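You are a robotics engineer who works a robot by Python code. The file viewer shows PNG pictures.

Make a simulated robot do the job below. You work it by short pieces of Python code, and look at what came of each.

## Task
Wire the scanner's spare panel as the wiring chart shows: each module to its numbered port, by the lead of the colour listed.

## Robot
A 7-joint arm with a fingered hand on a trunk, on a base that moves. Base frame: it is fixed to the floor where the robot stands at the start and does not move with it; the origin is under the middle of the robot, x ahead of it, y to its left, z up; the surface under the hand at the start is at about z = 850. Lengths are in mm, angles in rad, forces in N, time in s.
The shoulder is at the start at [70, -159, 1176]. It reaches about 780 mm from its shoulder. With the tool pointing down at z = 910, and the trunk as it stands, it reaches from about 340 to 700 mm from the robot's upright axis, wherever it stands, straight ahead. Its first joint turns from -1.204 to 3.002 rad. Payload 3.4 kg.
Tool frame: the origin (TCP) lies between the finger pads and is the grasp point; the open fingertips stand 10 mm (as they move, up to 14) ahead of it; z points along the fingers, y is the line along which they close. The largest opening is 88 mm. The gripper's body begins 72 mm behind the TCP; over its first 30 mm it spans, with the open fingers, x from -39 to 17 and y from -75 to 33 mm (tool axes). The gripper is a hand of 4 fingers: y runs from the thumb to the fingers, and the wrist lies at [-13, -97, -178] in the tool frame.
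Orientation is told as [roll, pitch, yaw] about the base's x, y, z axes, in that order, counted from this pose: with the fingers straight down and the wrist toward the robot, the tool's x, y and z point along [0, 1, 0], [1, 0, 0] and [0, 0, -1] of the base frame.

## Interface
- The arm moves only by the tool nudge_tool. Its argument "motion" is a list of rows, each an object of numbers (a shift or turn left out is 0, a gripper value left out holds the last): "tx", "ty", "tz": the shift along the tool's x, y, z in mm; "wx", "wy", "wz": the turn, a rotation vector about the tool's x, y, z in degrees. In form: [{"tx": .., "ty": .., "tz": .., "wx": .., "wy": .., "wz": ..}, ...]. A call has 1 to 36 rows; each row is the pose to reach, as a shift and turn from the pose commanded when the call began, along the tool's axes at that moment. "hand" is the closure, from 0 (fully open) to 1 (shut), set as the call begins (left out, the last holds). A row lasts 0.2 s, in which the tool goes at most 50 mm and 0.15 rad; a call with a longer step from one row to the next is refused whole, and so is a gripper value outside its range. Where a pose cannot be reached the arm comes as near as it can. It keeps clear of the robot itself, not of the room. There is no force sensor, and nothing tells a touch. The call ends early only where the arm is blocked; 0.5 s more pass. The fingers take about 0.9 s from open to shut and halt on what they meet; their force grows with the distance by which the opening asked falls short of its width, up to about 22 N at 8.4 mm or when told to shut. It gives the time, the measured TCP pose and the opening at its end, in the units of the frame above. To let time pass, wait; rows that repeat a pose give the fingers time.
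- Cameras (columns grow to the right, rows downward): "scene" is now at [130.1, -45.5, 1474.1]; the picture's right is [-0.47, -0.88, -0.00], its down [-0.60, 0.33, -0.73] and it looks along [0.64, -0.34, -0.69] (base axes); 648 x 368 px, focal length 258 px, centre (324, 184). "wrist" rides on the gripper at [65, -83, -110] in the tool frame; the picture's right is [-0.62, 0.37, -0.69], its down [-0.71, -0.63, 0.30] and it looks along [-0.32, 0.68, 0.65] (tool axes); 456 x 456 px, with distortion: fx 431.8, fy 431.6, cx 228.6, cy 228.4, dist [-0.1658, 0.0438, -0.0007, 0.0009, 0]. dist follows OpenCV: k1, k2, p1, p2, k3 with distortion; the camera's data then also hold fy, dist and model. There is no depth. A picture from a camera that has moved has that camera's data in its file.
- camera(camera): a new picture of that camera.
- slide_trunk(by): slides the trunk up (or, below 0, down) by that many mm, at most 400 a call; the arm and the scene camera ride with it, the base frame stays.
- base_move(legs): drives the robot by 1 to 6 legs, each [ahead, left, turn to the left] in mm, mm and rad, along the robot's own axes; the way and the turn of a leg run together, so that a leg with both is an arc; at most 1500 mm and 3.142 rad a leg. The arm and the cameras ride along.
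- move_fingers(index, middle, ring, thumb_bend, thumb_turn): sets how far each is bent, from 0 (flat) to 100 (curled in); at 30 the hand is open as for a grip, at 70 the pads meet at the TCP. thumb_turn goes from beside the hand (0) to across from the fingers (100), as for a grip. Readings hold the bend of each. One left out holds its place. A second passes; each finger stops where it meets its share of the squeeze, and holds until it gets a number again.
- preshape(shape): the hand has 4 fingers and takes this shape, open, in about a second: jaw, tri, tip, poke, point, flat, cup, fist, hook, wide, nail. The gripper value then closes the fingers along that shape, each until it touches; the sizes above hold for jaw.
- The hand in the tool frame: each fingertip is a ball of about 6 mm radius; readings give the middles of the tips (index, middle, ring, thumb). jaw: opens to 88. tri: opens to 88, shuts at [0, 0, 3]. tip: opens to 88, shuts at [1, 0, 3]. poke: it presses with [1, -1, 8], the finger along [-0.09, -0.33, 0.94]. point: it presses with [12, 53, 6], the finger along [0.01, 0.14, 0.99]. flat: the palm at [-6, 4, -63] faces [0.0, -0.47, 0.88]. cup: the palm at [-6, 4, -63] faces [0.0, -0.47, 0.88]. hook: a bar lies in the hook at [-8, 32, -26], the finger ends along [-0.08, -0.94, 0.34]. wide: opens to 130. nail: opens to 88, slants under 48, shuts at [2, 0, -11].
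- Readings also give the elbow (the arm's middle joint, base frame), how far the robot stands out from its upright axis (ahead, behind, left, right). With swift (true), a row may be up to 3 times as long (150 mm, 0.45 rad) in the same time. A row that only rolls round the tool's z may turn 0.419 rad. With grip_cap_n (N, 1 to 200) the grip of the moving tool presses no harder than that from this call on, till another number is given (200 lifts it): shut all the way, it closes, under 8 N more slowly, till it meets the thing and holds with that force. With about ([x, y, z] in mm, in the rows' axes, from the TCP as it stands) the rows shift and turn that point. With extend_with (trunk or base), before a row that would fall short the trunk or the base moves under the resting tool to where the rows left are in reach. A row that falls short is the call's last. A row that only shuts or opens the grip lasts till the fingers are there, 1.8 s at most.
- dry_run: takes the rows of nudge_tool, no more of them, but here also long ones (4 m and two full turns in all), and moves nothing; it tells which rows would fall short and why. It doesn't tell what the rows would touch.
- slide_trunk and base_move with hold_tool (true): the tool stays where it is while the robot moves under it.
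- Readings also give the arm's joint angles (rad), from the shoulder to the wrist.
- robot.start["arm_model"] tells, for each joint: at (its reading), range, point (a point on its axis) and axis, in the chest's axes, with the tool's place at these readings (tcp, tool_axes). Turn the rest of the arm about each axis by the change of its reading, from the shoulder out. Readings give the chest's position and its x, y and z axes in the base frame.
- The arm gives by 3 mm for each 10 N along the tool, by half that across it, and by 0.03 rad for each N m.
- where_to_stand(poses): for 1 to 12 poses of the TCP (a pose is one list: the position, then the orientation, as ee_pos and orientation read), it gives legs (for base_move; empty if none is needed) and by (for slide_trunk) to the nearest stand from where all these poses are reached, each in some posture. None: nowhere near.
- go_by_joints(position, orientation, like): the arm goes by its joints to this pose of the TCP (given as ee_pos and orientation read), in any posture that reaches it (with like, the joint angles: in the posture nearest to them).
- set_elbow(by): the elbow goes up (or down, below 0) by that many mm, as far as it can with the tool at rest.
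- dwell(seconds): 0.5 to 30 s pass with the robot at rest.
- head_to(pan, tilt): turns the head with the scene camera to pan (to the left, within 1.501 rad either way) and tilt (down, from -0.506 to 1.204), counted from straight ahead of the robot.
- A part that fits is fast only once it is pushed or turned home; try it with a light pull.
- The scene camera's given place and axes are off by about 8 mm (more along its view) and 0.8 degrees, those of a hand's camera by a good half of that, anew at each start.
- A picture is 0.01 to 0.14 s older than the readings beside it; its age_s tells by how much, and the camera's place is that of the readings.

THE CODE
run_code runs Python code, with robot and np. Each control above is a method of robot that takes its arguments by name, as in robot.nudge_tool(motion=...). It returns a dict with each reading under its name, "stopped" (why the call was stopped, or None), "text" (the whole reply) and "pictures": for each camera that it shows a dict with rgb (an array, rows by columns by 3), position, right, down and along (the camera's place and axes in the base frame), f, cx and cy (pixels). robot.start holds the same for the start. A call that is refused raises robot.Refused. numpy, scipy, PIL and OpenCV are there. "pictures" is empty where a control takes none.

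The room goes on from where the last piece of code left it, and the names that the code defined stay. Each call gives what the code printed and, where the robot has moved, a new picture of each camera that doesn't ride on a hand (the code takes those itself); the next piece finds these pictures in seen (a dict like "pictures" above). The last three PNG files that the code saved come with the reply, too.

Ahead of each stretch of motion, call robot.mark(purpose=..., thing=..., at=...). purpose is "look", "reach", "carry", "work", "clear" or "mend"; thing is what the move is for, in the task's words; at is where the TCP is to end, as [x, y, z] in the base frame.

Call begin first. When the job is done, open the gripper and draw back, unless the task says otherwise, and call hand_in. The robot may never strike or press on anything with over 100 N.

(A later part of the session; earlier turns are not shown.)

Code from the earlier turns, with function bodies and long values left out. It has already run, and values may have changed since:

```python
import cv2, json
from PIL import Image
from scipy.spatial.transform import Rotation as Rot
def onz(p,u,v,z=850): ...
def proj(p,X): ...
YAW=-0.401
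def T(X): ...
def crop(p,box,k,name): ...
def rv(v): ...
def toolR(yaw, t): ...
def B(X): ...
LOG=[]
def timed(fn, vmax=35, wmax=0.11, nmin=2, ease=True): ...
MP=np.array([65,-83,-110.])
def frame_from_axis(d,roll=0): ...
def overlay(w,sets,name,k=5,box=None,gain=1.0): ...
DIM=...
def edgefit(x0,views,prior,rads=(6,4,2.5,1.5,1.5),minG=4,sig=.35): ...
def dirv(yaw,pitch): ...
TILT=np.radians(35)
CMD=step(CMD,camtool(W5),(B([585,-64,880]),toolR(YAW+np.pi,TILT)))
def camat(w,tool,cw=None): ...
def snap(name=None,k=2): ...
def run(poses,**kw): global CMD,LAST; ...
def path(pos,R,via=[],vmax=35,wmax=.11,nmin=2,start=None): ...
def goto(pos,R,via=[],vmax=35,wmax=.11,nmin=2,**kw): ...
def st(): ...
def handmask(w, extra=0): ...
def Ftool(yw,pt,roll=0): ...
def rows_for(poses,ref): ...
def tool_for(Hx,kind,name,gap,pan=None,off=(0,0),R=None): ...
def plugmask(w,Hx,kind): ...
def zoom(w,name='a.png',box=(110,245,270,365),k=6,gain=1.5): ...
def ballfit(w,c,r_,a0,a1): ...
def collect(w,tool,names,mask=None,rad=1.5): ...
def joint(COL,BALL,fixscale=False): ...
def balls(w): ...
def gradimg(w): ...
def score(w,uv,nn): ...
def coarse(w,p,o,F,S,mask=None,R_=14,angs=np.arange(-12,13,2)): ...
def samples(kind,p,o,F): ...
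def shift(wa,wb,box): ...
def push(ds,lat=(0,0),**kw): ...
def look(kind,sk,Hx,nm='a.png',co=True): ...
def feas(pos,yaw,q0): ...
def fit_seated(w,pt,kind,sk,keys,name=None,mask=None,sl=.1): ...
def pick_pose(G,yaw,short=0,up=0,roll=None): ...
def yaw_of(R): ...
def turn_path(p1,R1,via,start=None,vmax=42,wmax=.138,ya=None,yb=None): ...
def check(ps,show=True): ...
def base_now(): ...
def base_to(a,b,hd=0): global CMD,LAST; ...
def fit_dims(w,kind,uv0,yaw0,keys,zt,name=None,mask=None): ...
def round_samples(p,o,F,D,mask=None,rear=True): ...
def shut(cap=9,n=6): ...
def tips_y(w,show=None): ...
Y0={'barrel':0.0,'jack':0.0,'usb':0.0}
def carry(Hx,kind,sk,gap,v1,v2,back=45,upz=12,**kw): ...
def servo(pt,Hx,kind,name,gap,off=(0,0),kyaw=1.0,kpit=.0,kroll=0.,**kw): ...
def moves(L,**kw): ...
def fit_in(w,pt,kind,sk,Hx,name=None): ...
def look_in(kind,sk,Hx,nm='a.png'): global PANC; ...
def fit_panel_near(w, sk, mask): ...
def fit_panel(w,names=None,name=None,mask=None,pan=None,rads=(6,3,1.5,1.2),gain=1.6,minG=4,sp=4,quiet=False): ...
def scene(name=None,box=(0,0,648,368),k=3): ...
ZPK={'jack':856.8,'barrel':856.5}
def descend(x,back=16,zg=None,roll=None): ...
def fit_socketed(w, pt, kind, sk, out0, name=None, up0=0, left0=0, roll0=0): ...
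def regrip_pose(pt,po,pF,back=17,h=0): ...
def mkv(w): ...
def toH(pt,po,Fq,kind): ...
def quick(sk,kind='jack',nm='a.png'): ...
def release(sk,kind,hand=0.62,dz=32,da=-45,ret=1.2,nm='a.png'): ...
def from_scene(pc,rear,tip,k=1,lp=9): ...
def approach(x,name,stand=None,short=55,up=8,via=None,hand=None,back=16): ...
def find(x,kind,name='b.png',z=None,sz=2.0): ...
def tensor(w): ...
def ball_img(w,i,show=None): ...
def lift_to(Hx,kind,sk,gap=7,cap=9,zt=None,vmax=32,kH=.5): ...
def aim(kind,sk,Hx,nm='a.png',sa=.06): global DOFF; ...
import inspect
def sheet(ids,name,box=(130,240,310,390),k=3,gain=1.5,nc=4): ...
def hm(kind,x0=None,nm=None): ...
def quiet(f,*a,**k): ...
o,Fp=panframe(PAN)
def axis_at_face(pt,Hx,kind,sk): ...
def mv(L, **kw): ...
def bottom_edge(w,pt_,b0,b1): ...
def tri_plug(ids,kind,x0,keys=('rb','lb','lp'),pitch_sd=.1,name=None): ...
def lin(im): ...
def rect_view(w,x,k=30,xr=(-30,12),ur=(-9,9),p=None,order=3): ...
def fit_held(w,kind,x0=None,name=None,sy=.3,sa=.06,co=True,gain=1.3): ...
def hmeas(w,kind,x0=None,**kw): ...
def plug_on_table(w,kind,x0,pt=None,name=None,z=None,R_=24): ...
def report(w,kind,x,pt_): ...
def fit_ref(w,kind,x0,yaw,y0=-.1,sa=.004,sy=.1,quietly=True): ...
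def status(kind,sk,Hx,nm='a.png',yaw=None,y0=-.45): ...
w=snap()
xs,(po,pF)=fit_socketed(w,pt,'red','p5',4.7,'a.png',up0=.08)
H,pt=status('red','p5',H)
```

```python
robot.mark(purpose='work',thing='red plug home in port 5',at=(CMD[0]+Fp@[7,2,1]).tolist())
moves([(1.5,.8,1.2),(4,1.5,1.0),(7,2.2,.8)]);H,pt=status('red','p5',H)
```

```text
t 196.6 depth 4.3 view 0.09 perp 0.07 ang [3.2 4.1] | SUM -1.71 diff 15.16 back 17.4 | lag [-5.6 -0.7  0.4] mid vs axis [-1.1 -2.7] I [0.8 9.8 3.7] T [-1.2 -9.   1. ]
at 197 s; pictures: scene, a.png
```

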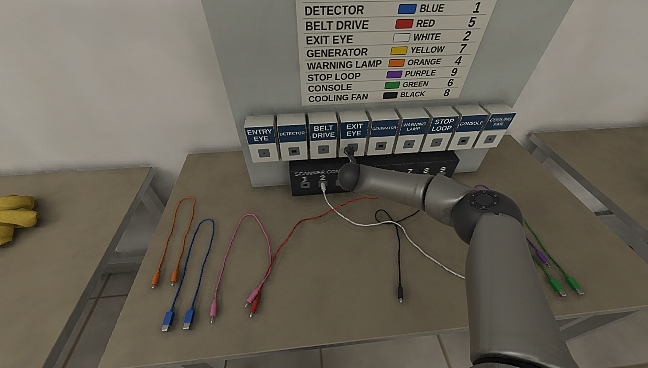

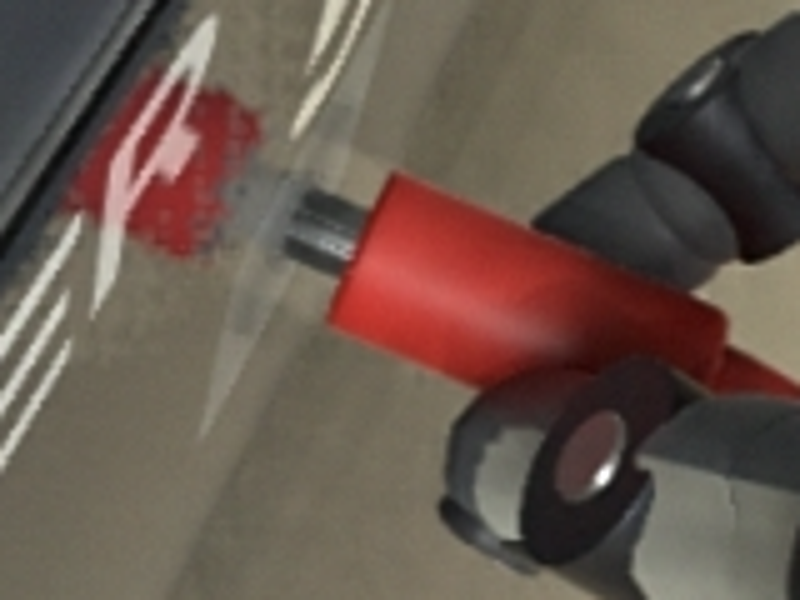

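```python
moves([(.3,1.1,1.5),(1.5,1.4,1.5)]);H,pt=status('red','p5',H)
```

```text
t 197.3 depth 4.8 view 1.85 perp 0.01 ang [5.  4.4] | SUM -1.83 diff 14.91 back 17.4 | lag [-6.7 -1.3  0.4] mid vs axis [-0.5 -1.2] I [0.8 9.8 3.7] T [-1.1 -8.6  1.1]
at 197 s; pictures: scene, a.png
```

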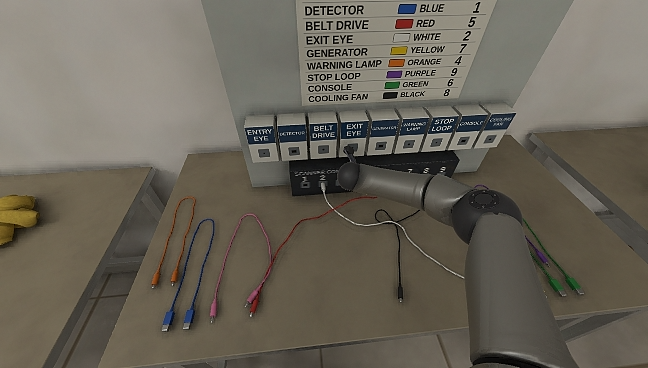

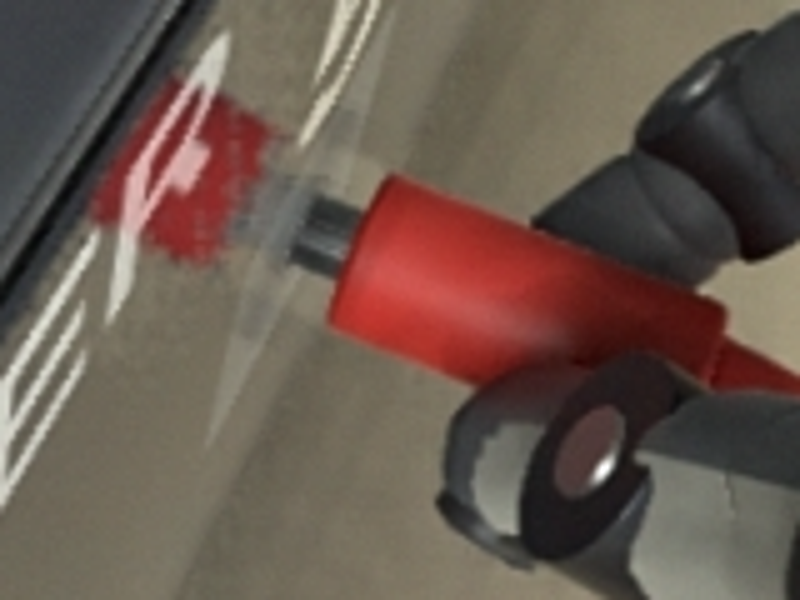

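```python
moves([(1,.2,-.4),(2,.4,-.8)]);H[3:]=[-.09,TILT];H,pt=status('red','p5',H)
```

```text
t 198.0 depth 8.8 view -1.27 perp -0.10 ang [-1.2 -1. ] | SUM -1.90 diff 14.64 back 17.1 | lag [-4.8 -1.1  0.3] mid vs axis [-0.  -2.2] I [0.8 9.8 3.7] T [-0.7 -8.4  1.3]
at 198 s; pictures: scene, a.png
```

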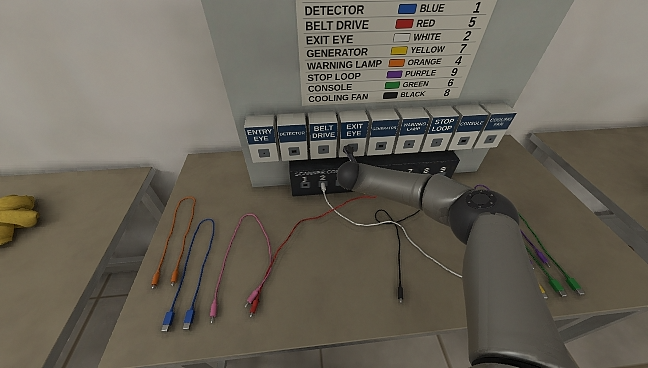

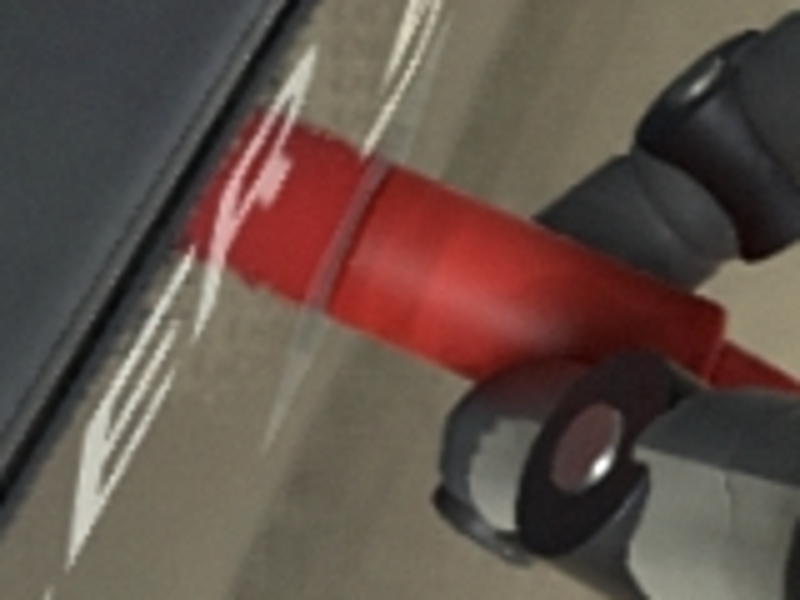

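```python
robot.mark(purpose='work',thing='light pull on the red plug',at=(CMD[0]+Fp@[-6.5,-2.3,.3]).tolist())
moves([(-3.5,-1.3,.2),(-6.8,-2.5,.4)]);H,pt=status('red','p5',H)
```

```text
t 198.8 depth 9.1 view -1.11 perp 0.03 ang [-0.6 -1.9] | SUM -1.56 diff 14.46 back 18.3 | lag [0.4 0.9 0.1] mid vs axis [-0.6 -2. ] I [0.8 9.8 3.7] T [ 0.3 -8.2  2. ]
at 199 s; pictures: scene, a.png
```

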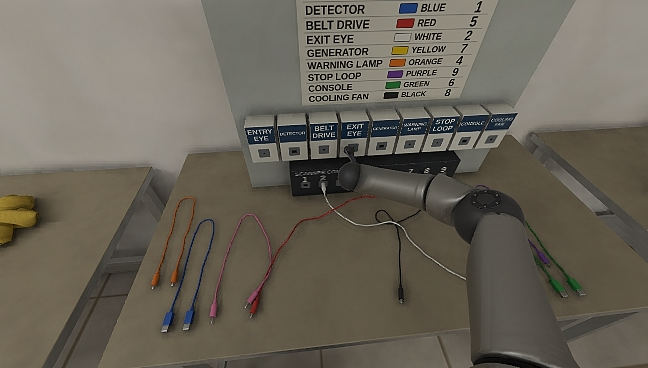

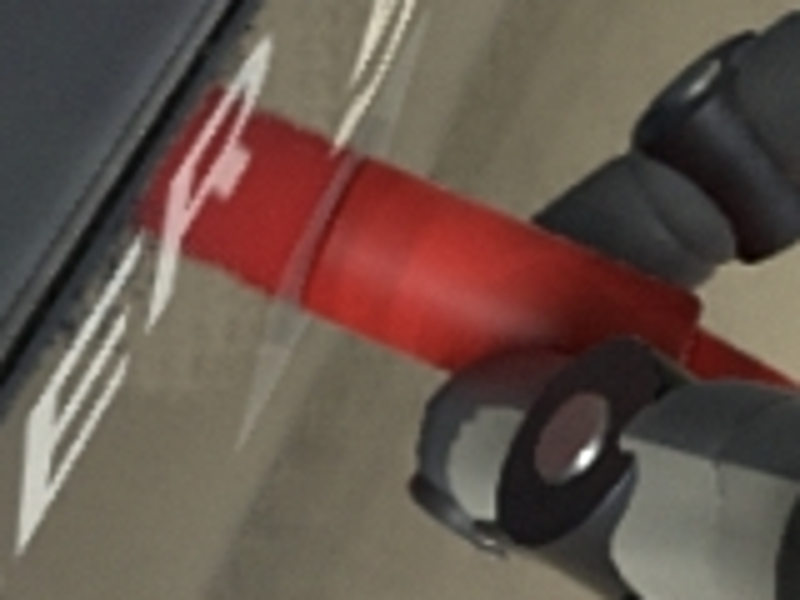

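```python
moves([(-2,-.4,0)]);H,pt=status('red','p5',H,nm=None)
w,pt=release('p5','red',hand=0.70,ret=2.0)
pc=scene('c.png',box=(130,170,330,350),k=5)
```

```text
t 199.2 depth 9.0 view -1.93 perp 0.04 ang [-1.4 -3.8] | SUM -1.56 diff 14.50 back 18.6 | lag [ 1.8  0.9 -0.1] mid vs axis [-0.9 -2.2] I [0.8 9.6 3.7] T [ 0.5 -8.4  2.2]
t 201.2 cmd [ 839.9 -168.8  933.2] ee-cmd [-2.2 -0.2  1.5] [-0.003  0.003  0.001] gap 26.0 tips [0.2, 18.8, 3.9] [-0.4, -19.4, 2.1] q [ 1.65  0.68  1.17  1.57  0.83  1.54 -0.28]
panel p4 p9 tool corr [-0.97 -0.1   0.34] [-0.002  0.001  0.001] sd [0.12 0.09 0.27] n,med (202, 0.08)
socketed out -0.0 axis left,up [-0.3 -1.3] sd [0.8 1.5] off [ 0.04 -0.15] 64 0.25
at 201 s; pictures: scene, a.png, c.png
```

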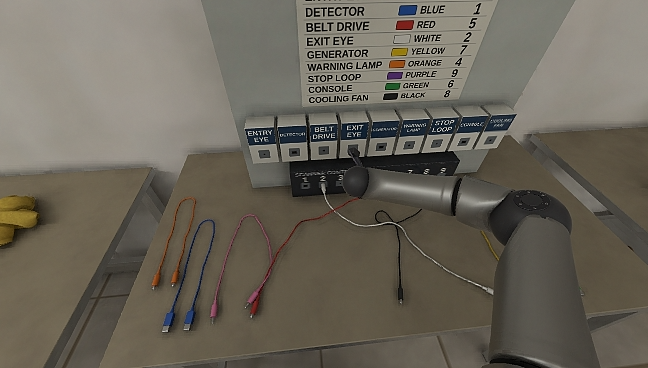

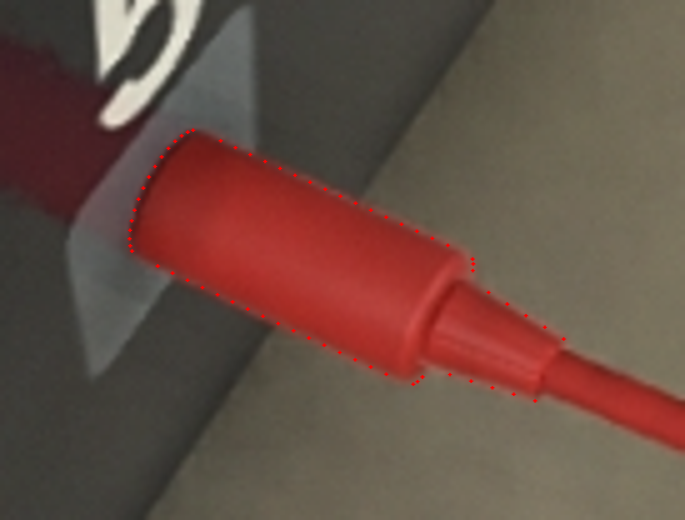

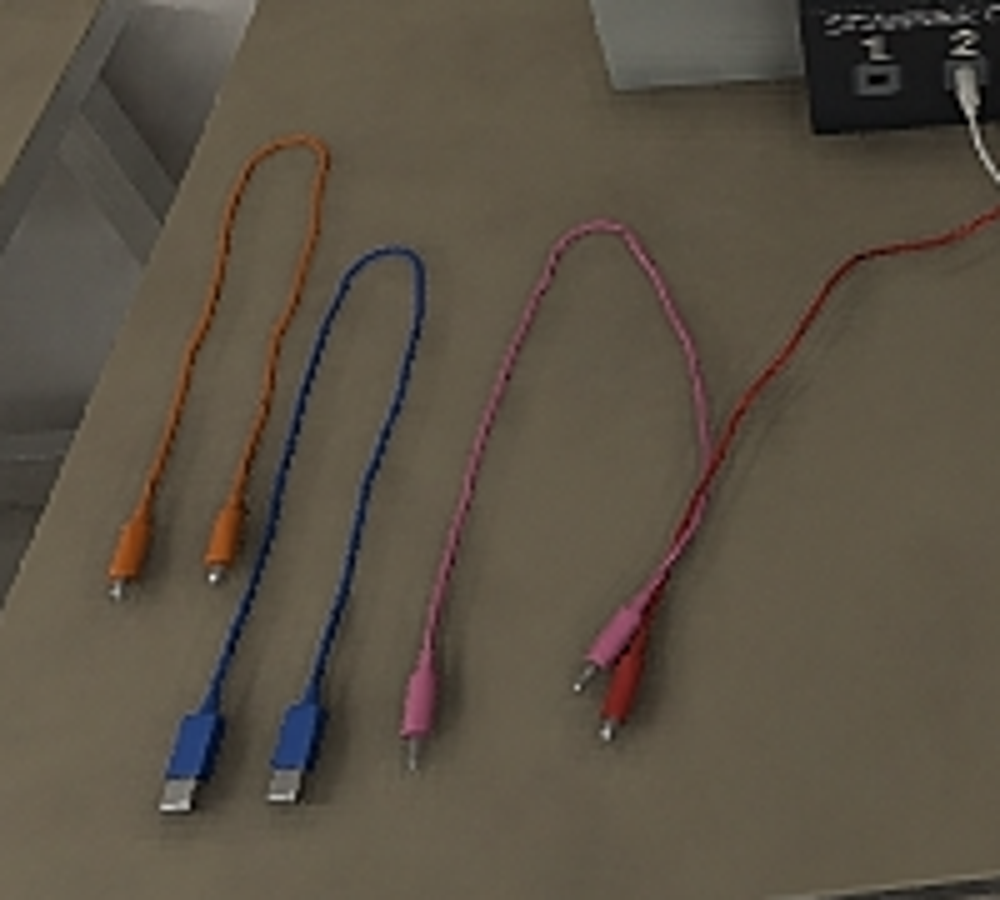

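```python
DIM['pink']=dict(DIM['jack']);DIM['pink'].update(rb=5.85,lb=26.0);Y0['pink']=0;ZPK['pink']=856.4
x=from_scene(pc,(650+425,850+660),(650+413,850+770),k=5,lp=14.2)
BK=19
ok=approach(x,'pink plug for port 3',stand=(231,290),back=19,short=50,up=8)
if ok: x=find(x,'pink','a.png')
```

```text
scene: front [564.3 275.1 856.5] yaw 184 len 47
wrist max a 733.0
26 rows; every row is in reach | model end q [ 0.73  0.36  2.46  1.49  1.57  1.87 -2.97] margin 0.03
base at [228.7 291.3] heading 0.001
t 209.5 cmd [611.2 281.6 907.7] ee-cmd [2.1 1.8 1.6] [ 0.001  0.001 -0.001] gap 26.0 tips [0.2, 18.8, 3.9] [-0.4, -19.4, 2.1] q [ 1.99  0.26  0.51  1.53  0.09 -1.05 -1.34]
plug [563.3 267.8 859.2] yaw,pitch [182.7   0. ] n 69 med 0.15
at 210 s; pictures: scene, a.png
```

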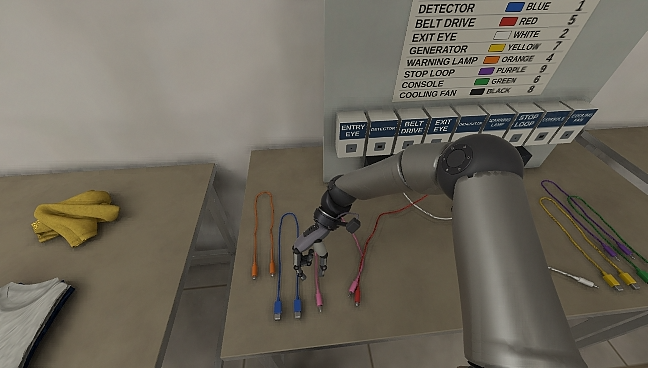

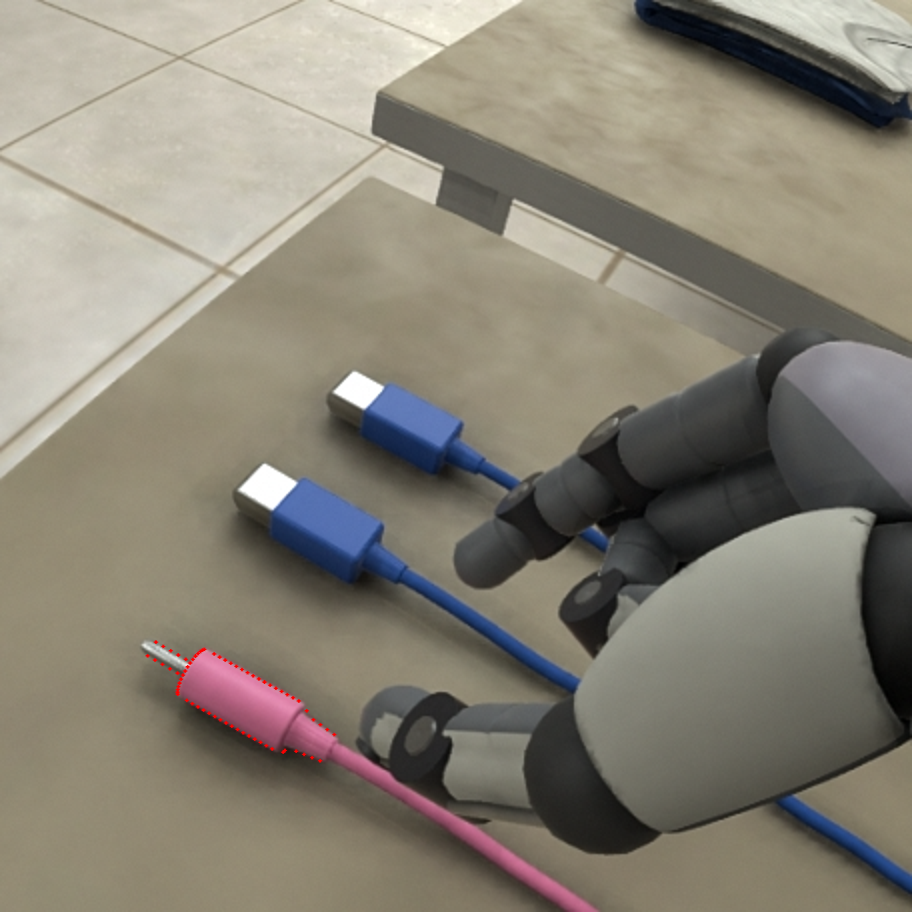

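```python
def table_dims(w,kind,x,keys=('rb','lb'),zt=850.55,tool=None,name=None):
    p=camat(w,tool or w['tool']);D0=DIM[kind];a=T(onz(p,*proj(p,B(x[:3]))[0],zt+D0['rb']));x0=np.r_[a[:2],x[3],[D0[k] for k in keys]]
    def fn(x):
        D=dict(D0);D.update(zip(keys,x[3:]));oo=B([x[0],x[1],zt+D['rb']]);F=frame_from_axis(dirv(YAW+x[2],0));return p,oo,F,round_samples(p,oo,F,D)
    x,sd,info=edgefit(x0,[(w,fn,handmask(w))],lambda x:(x-x0)/np.r_[10,10,.3,[1.]*len(keys)],rads=(3,2.5,1.5,1.5))
    if name:overlay(w,[(info[0]['uv'],(0,255,0))],name,6)
    D=dict(zip(keys,x[3:].round(2)));print('table fit',x[:2].round(1),round(np.degrees(x[2]),1),D,info[0]['n'],round(info[0]['med'],2))
    return np.r_[x[:2],zt+D.get('rb',D0['rb']),x[2],0],D,info[0]['med']
def down(x,back=19,zg=856.6,**kw):
    G=x[:3]-dirv(x[3],0)*back;G[2]=zg;p1,R1=pick_pose(G,x[3])
    dz=CMD[0][2]-p1[2];goto(p1,R1,via=[p1+[0,0,min(22,dz*.6)]],vmax=15,wmax=.1,**kw);st()
x,D,med=table_dims(LOG[-1],'pink',x)
if med<.22:
    down(x);w=snap();zoom(w,'a.png',box=(90,220,320,390),k=4)
    x2,med=plug_on_table(w,'pink',x,R_=10);x2,D,med=table_dims(w,'pink',x2,keys=('rb','lb','lp'),name='b.png')
    a,b=tips_y(w);print('tips',T(w['tool'][0]+w['tool'][1]@a).round(1),T(w['tool'][0]+w['tool'][1]@b).round(1),T(w['tool'][0]))
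```

```text
table fit [562.5 268.7] 182.8 {'rb': np.float64(6.0), 'lb': np.float64(25.16)} 76 0.03
t 211.1 cmd [583.3 270.6 858.9] ee-cmd [3.5 4.5 1.7] [0.003 0.004 0.001] gap 26.0 tips [0.4, 19.2, 3.5] [-0.4, -19.4, 2.1] q [ 1.9   0.3   0.48  1.61  0.07 -0.92 -1.4 ]
plug [562.2 267.3 856.7] yaw,pitch [182.8   0.2] n 65 med 0.24
table fit [562.3 267.4] 182.5 {'rb': np.float64(5.94), 'lb': np.float64(25.62), 'lp': np.float64(13.47)} 63 0.12
tips [581.9 290.3 856.2] [584.9 251.  859.1] [584.684 272.363 859.583]
at 211 s; pictures: scene, a.png, b.png
```

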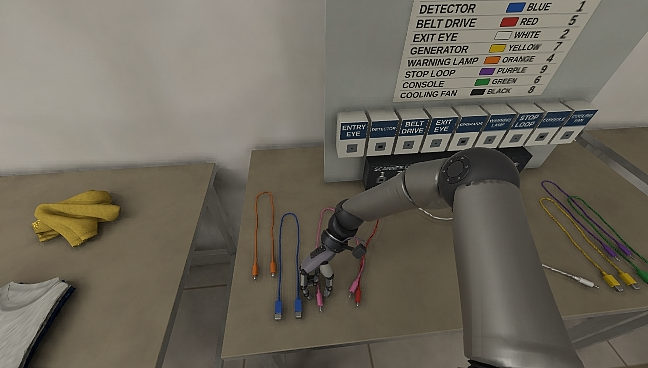

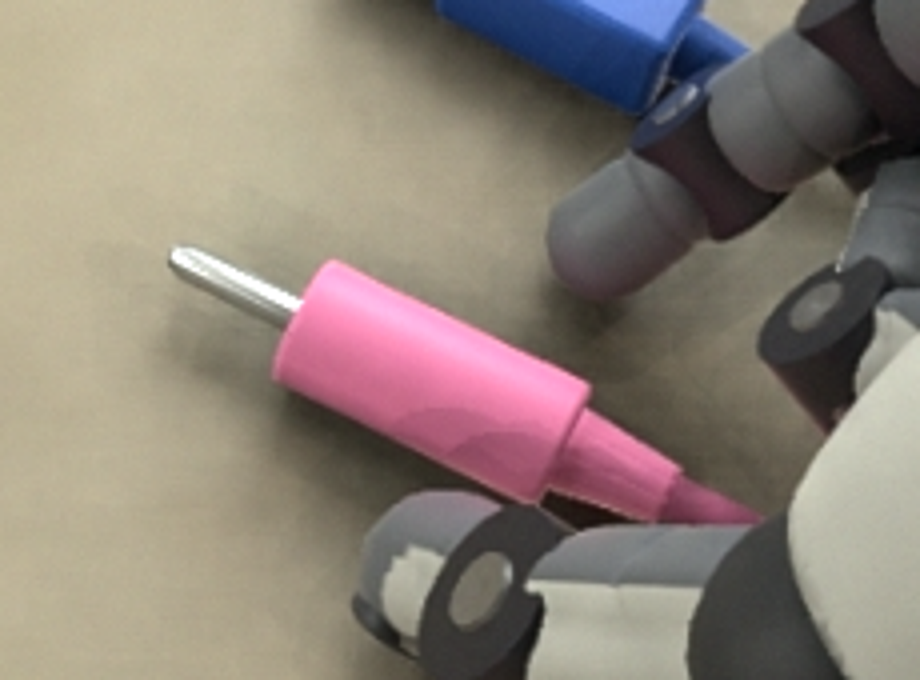

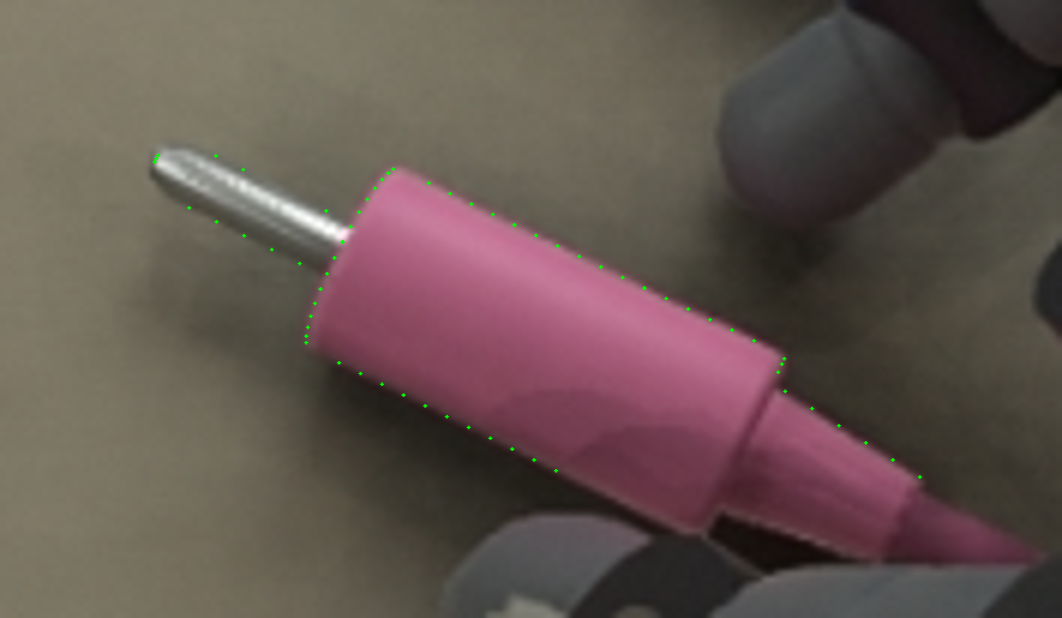

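```python
DIM['pink'].update(rb=5.98,lb=25.7);ZPK['pink']=856.55
CMD=(CMD[0]+B([2.8,3.2,0]),CMD[1]);print(T(CMD[0]))
c0=CMD[0]+B([-2,-2.8,0])
run([(c0,CMD[1])]*5,hand=1.0,grip_cap_n=9);st();H=hm('pink');zoom(LOG[-1],'a.png',box=(90,220,320,390),k=4);HR=H.copy()
report(LOG[-1],'pink',H,(np.r_[LOG[-1]['tool'][0][:2],860.4],LOG[-1]['tool'][1]))
```

```text
[586.087 273.763 858.905]
t 212.7 cmd [584.1 271.  858.9] ee-cmd [-0.4 -0.   1.3] [0.003 0.004 0.001] gap 9.3 tips [0.8, 6.6, 3.1] [0.0, -13.7, 1.8] q [ 1.91  0.31  0.48  1.62  0.07 -0.91 -1.4 ]
uI 9.71 uT -7.69 SUM 2.02 diff 17.40 mid [-17.5  -0.5   1.2] ang [ 0.7 -0.5] I [0.9 7.2 3.7] T [ -0.2 -13.9   1.7]
front [564.77 266.25 857.55] pitch 0.5 tip z 857.67 mid z 858.53
at 213 s; pictures: scene, a.png
```

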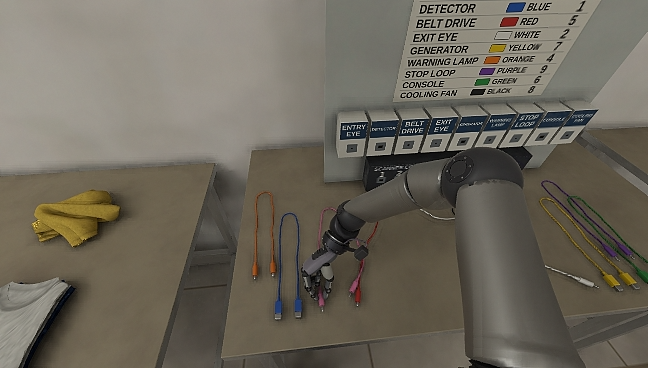

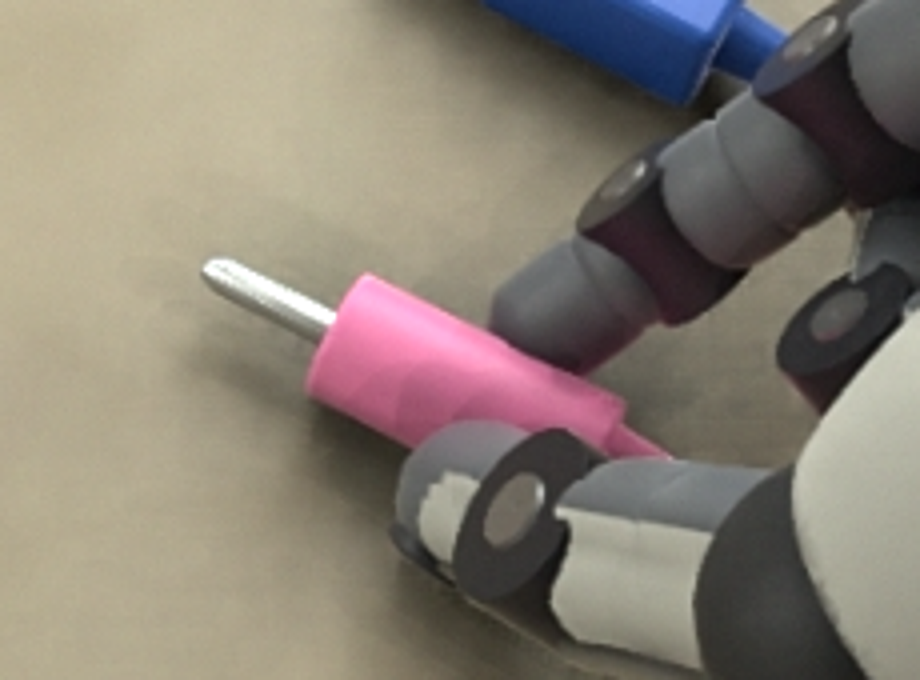

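```python
from scipy.interpolate import CubicSpline,PchipInterpolator
def spline_path(wps,p1,R1,start=None,vmax=26,wmax=.10):
    p0,Ra=start or CMD;y0=yaw_of(Ra);y1=yaw_of(R1)
    W=np.array([[*T(p0),y0]]+[[*w_[:3],np.radians(w_[3]) if w_[3] is not None else y1] for w_ in wps]+[[*T(p1),y1]])
    c=np.sqrt((np.diff(W[:,:3],axis=0)**2).sum(1)/vmax**2+(np.diff(W[:,3])/wmax)**2)**.8;s=np.r_[0,np.cumsum(c)]/c.sum()
    f=PchipInterpolator(s,W)
    e0=Rot.from_matrix(toolR(YAW+y0,TILT).T@Ra).as_rotvec();e1=Rot.from_matrix(toolR(YAW+y1,TILT).T@R1).as_rotvec()
    def g(u):
        q=f(u);return B(q[:3]),toolR(YAW+q[3],TILT)@rv(e0*(1-u)+e1*u)
    return timed(g,vmax,wmax)
def check_long(ps):
    k=int(np.ceil(len(ps)/36));sub=ps[::-1][::k][::-1]
    t=robot.dry_run(motion=rows_for(sub,CMD))['text'];ok='every row is in reach' in t
    print(len(ps),'rows;',t.split('\n')[0] if ok else t);return ok
def run_long(ps,**kw):
    k=int(np.ceil(len(ps)/36));n=int(np.ceil(len(ps)/k))
    for j in range(0,len(ps),n):
        r=run(ps[j:j+n],**(kw if j==0 else {}))
        if r['stopped']:return False
    return True
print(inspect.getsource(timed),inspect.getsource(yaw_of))
Hm=H.copy();Hm[3]*=.7;Hm[4]=TILT-.03
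p1,R1=tool_for(Hm,'pink','p3',6);e_=T(p1)
ps=spline_path([(584,273,875,181),(610,315,893,145),(690,325,897,90),(775,240,905,42),(818,70,925,8),(825,-30,926,None),(e_[0]-14,e_[1]+1,e_[2]+3,None)],p1,R1,vmax=36,wmax=.115)
print(e_);check_long(ps)
for p_,R_ in ps[::3]:print(T(p_).round(),round(np.degrees(yaw_of(R_))))
```

```text
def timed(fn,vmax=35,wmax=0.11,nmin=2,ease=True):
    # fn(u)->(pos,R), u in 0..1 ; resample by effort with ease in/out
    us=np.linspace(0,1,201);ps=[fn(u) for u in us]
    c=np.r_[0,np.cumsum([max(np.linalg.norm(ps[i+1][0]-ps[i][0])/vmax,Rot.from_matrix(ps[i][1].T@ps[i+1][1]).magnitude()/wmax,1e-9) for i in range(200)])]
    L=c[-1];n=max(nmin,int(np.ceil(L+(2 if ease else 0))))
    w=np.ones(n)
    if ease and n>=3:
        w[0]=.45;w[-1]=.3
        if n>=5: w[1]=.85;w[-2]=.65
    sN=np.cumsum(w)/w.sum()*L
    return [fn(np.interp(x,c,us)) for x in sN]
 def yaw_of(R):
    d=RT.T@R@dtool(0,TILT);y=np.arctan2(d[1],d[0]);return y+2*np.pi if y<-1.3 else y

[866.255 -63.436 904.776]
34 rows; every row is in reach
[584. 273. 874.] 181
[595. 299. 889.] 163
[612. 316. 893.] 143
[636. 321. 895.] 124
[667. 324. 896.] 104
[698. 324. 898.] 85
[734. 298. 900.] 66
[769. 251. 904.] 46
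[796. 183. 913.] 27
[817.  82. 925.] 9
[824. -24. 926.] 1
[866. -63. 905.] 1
at 213 s; pictures: scene
```

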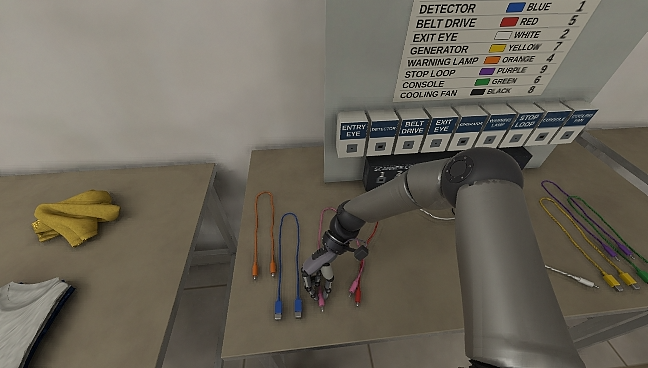

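```python
p1,R1=tool_for(Hm,'pink','p3',9);e_=T(p1);c0=CMD[0].copy()
pre=[(c0+[0,0,2.5],CMD[1]),(c0+[0,0,8],CMD[1])]
psA=pre+spline_path([(586,278,882,178),(610,315,893,145),(690,325,897,90),(775,240,905,42)],*pick_pose(np.array([812,100,920.]),np.radians(12),roll=.02),start=pre[-1],vmax=34,wmax=.11)
robot.mark(purpose='carry',thing='pink plug to port 3',at=p1.tolist())
if check_long(psA):
    run_long(psA);st();H=hm('pink',H);zoom(LOG[-1],'a.png',box=(90,220,320,390),k=4)
```

```text
32 rows; every row is in reach
t 219.7 cmd [810.3  98.9 922.3] ee-cmd [-1.8  1.1  1.5] [-0.002  0.001 -0.002] gap 7.0 tips [0.2, 7.5, 4.1] [1.9, -11.4, 2.5] q [ 1.67  0.8   1.12  1.83  0.7   1.43 -0.31]
uI 10.05 uT -6.39 SUM 3.66 diff 16.44 mid [-17.4  -0.3   3.1] ang [ 1.6 -4. ] I [0.8 6.7 3.7] T [  0.  -13.3   1.9]
at 220 s; pictures: scene, a.png
```

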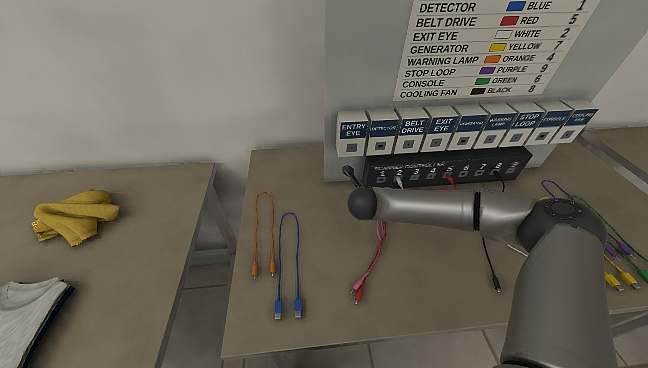

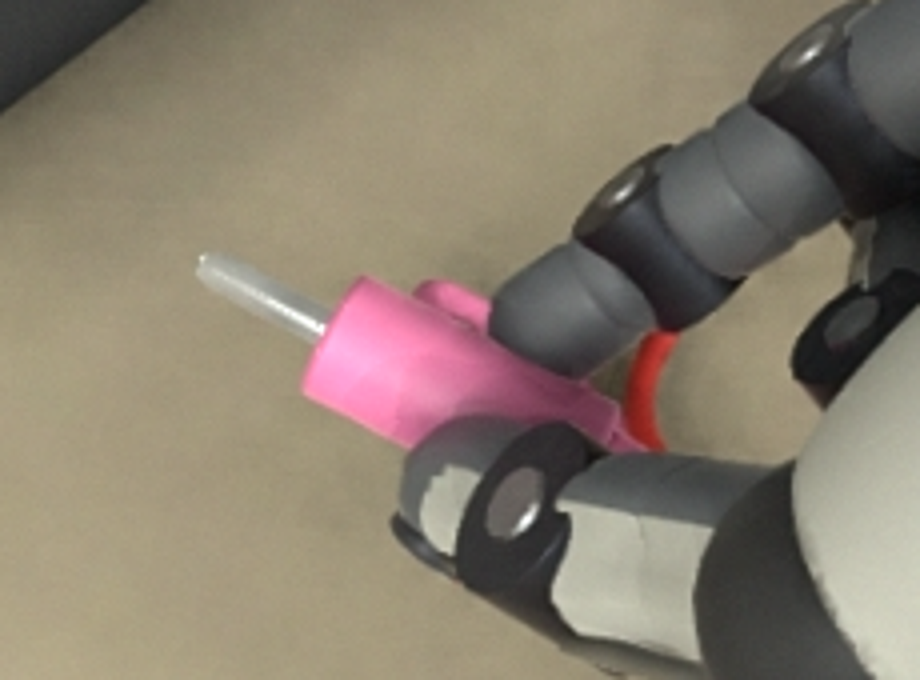

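```python
w=LOG[-1];p=camat(w,w['tool'])
def grid(w,name,a0,a1,b0,b1,z=851,step=20,p=None,k=2):
    p=p or camat(w,w['tool']);im=cv2.resize(np.clip(w['rgb']*1.3,0,255).astype(np.uint8),None,fx=k,fy=k,interpolation=cv2.INTER_CUBIC)
    for a in range(a0,a1+1,step):
        for b in range(b0,b1+1,step):
            X=B([a,b,z])
            if (X-p['position'])@p['along']<.75*np.linalg.norm(X-p['position']) and 'dist' in p and p['dist'] is not None:continue
            u,v=proj(p,X)[0]*k+(k-1)/2
            if 0<u<im.shape[1] and 0<v<im.shape[0]:
                cv2.circle(im,(int(u),int(v)),2,(0,255,255),-1)
                if (a//step+b//step)%2==0:cv2.putText(im,'%d,%d'%(a,b),(int(u)+3,int(v)),0,.35,(0,255,255),1)
    Image.fromarray(im).save(name)
grid(w,'a.png',740,900,-60,160)
```

```text
at 220 s; pictures: a.png
```

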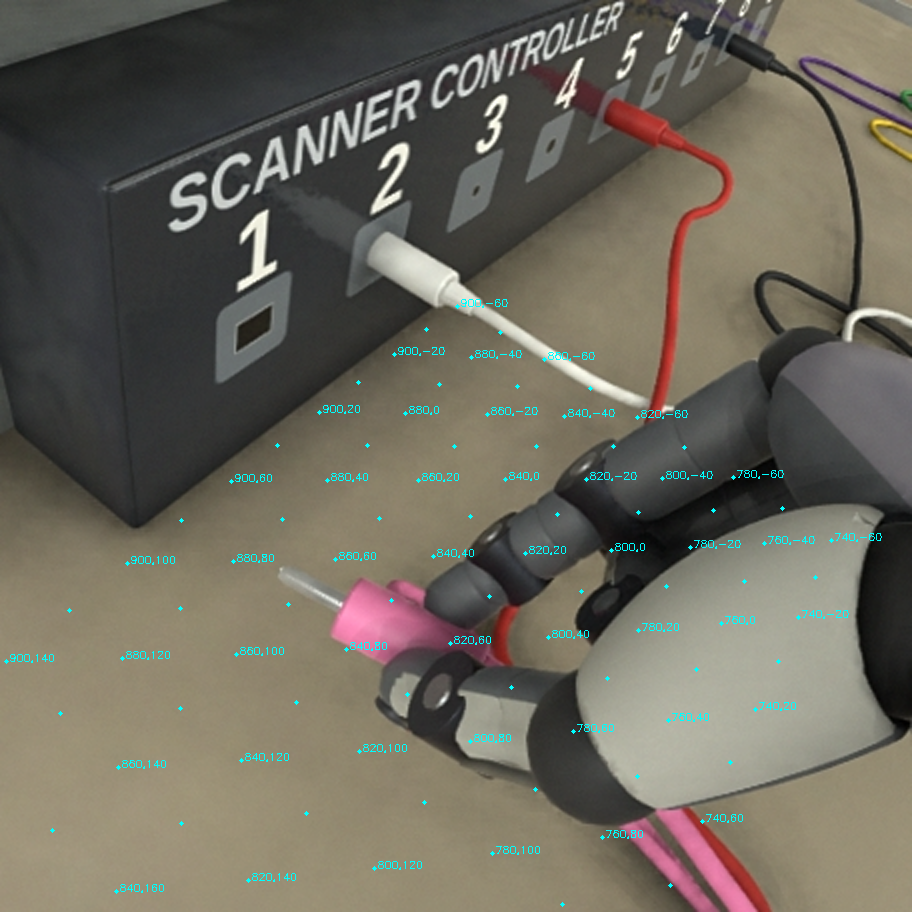

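```python
def reseat(kind,a,b,yaw,Hx,via=None,zg=856.6,vmax=16,mark=True):
    p1,R1=pick_pose(np.array([a,b,zg+1.0]),np.radians(yaw));p2,_=pick_pose(np.array([a,b,zg]),np.radians(yaw))
    if mark:robot.mark(purpose='mend',thing='%s plug crept in the pinch: seat it again'%kind,at=p2.tolist())
    if np.linalg.norm(p1-CMD[0])>2:goto(p1,R1,via=via or [p1+[0,0,min(30,(CMD[0][2]-p1[2])*.6)]],vmax=vmax,wmax=.1)
    run([(p2,R1)],hand=0.85)
    run([(p2,R1)]*3,hand=1.0,grip_cap_n=9);st();Hn=hm(kind,None);zoom(LOG[-1],'a.png',box=(90,220,320,390),k=4);return Hn
BK=18
H=reseat('pink',858,100,5,H)
w=LOG[-1];pt=fit_panel(w,mask=plugmask(w,H,'pink'));report(w,'pink',H,pt);print(T(pt[0])-T(CMD[0]))
```

```text
t 224.1 cmd [856.2  99.  858.9] ee-cmd [-1.2  0.1  2.2] [-0.003  0.004 -0.   ] gap 9.1 tips [1.2, 6.7, 2.9] [0.2, -14.0, 2.2] q [ 1.51  0.6   1.14  1.45  0.73  1.33 -0.26]
uI 9.85 uT -7.95 SUM 1.89 diff 17.80 mid [-15.7  -0.    1.8] ang [13.5 -2. ] I [1.  7.5 3.8] T [ -0.  -14.9   1.9]
panel p1 p5 tool corr [-0.17  0.24  0.48] [-0.002  0.    -0.001] sd [0.23 0.47 0.34] n,med (119, 0.07)
front [872.87 101.02 856.96] pitch 1.2 tip z 857.25 mid z 858.4
[-0.627  0.281  1.362]
at 224 s; pictures: scene, a.png
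```

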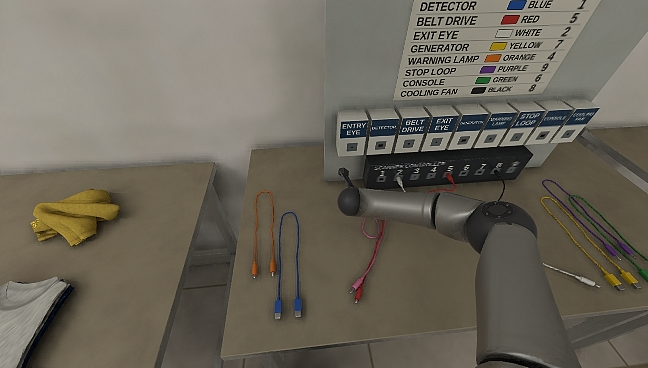

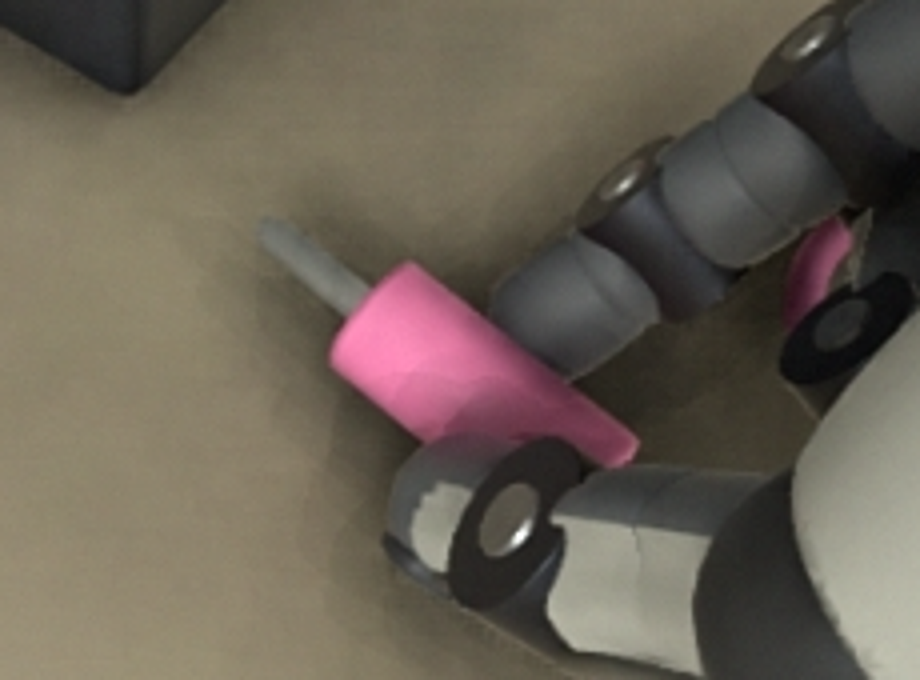

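```python
p2,R2=pick_pose(np.array([856,99.5,856.8]),np.radians(-9))
run(path(p2,R2,wmax=.13,nmin=2)[-3:],hand=0.84)
w=snap();xx,med=plug_on_table(w,'pink',np.r_[872.9,101,856.5,np.radians(-8)],R_=12);print(np.degrees(xx[3]))
if med<.3 and abs(np.degrees(xx[3])+9)<4:
    run([CMD]*3,hand=1.0,grip_cap_n=10);st();H=hm('pink',None)
zoom(LOG[-1],'a.png',box=(90,220,320,390),k=4)
```

```text
plug [869.5  94.9 856.5] yaw,pitch [-27.8   0.6] n 43 med 0.13
-27.77271417481443
at 225 s; pictures: scene, a.png
```

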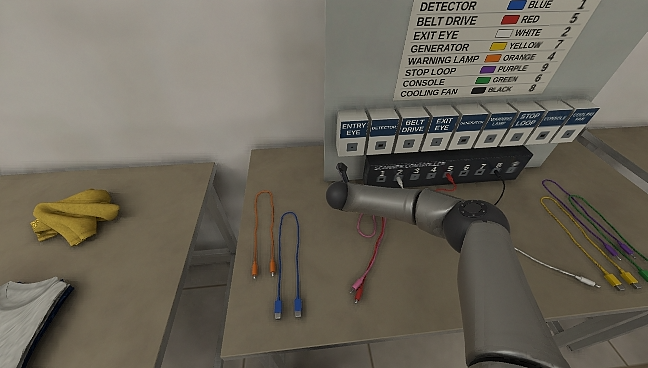

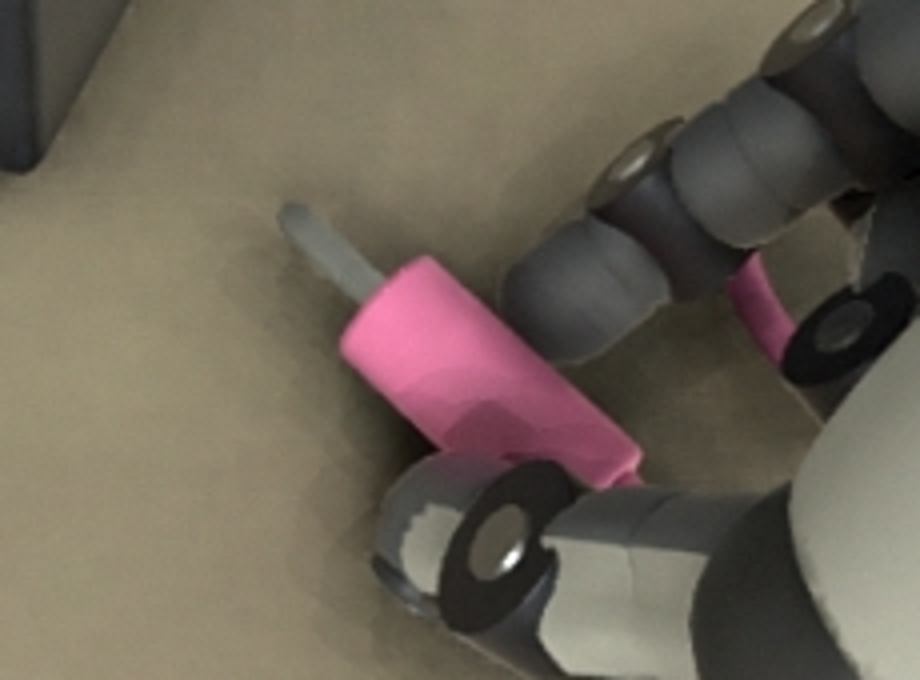

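```python
G=xx[:3]-dirv(xx[3],0)*18;G[2]=857.2;p2,R2=pick_pose(G,np.radians(-30));print('cam',T(p2+R2@MP).round())
run(path(p2,R2,wmax=.16,nmin=2),hand=0.80);st()
w=snap();xx,med=plug_on_table(w,'pink',xx,R_=14);print(np.degrees(xx[3]))
if med<.3 and abs(np.degrees(xx[3])+30)<5:
    run([(CMD[0]-[0,0,.6],CMD[1])]*3,hand=1.0,grip_cap_n=10);st();H=hm('pink',None)
zoom(LOG[-1],'a.png',box=(90,220,320,390),k=4)
```

```text
cam [881. 175. 991.]
t 227.0 cmd [851.6 103.5 859.5] ee-cmd [ 0.2 -1.   2.2] [-0.002  0.004 -0.004] gap 19.7 tips [0.2, 15.0, 3.3] [0.2, -15.5, 1.4] q [ 1.42  0.28  1.25  0.96  0.98  1.67 -0.02]
plug [868.5  95.3 856.6] yaw,pitch [-39.2   0.9] n 53 med 0.13
-39.20124987703354
at 227 s; pictures: scene, a.png
```

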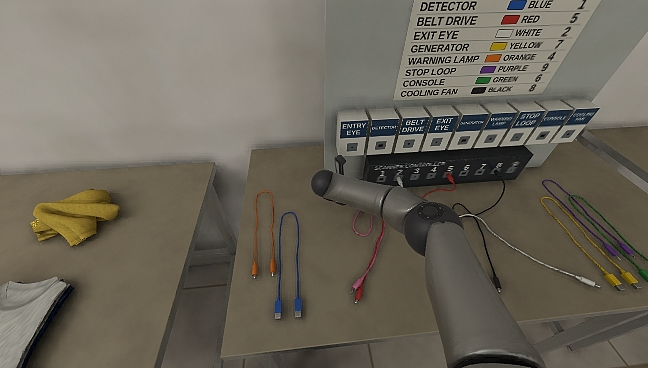

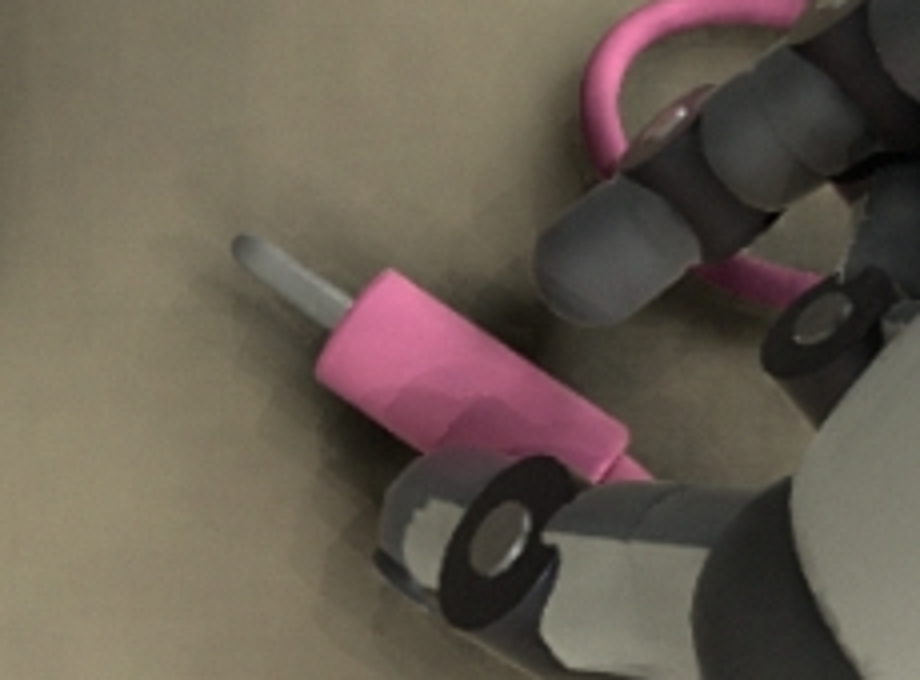

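```python
run([(CMD[0]-[0,0,.6],CMD[1])]*3,hand=1.0,grip_cap_n=10);st();H=hm('pink',None)
zoom(LOG[-1],'a.png',box=(90,220,320,390),k=4);w=LOG[-1];crop(w,(0,0,456,456),2,'b.png')
pc=scene('c.png',box=(300,150,460,320),k=6)
```

```text
t 228.9 cmd [851.6 103.5 858.9] ee-cmd [ 0.  -0.1  2.1] [-0.002  0.004 -0.002] gap 10.0 tips [1.1, 8.8, 2.7] [0.7, -10.1, 1.6] q [ 1.42  0.28  1.25  0.96  0.98  1.67 -0.02]
uI 9.69 uT -6.85 SUM 2.84 diff 16.54 mid [-16.5  -0.3   2.2] ang [ 4.8 -4.8] I [ 0.3 10.1  3.3] T [  0.2 -10.3   2. ]
at 229 s; pictures: scene, a.png, b.png, c.png
```

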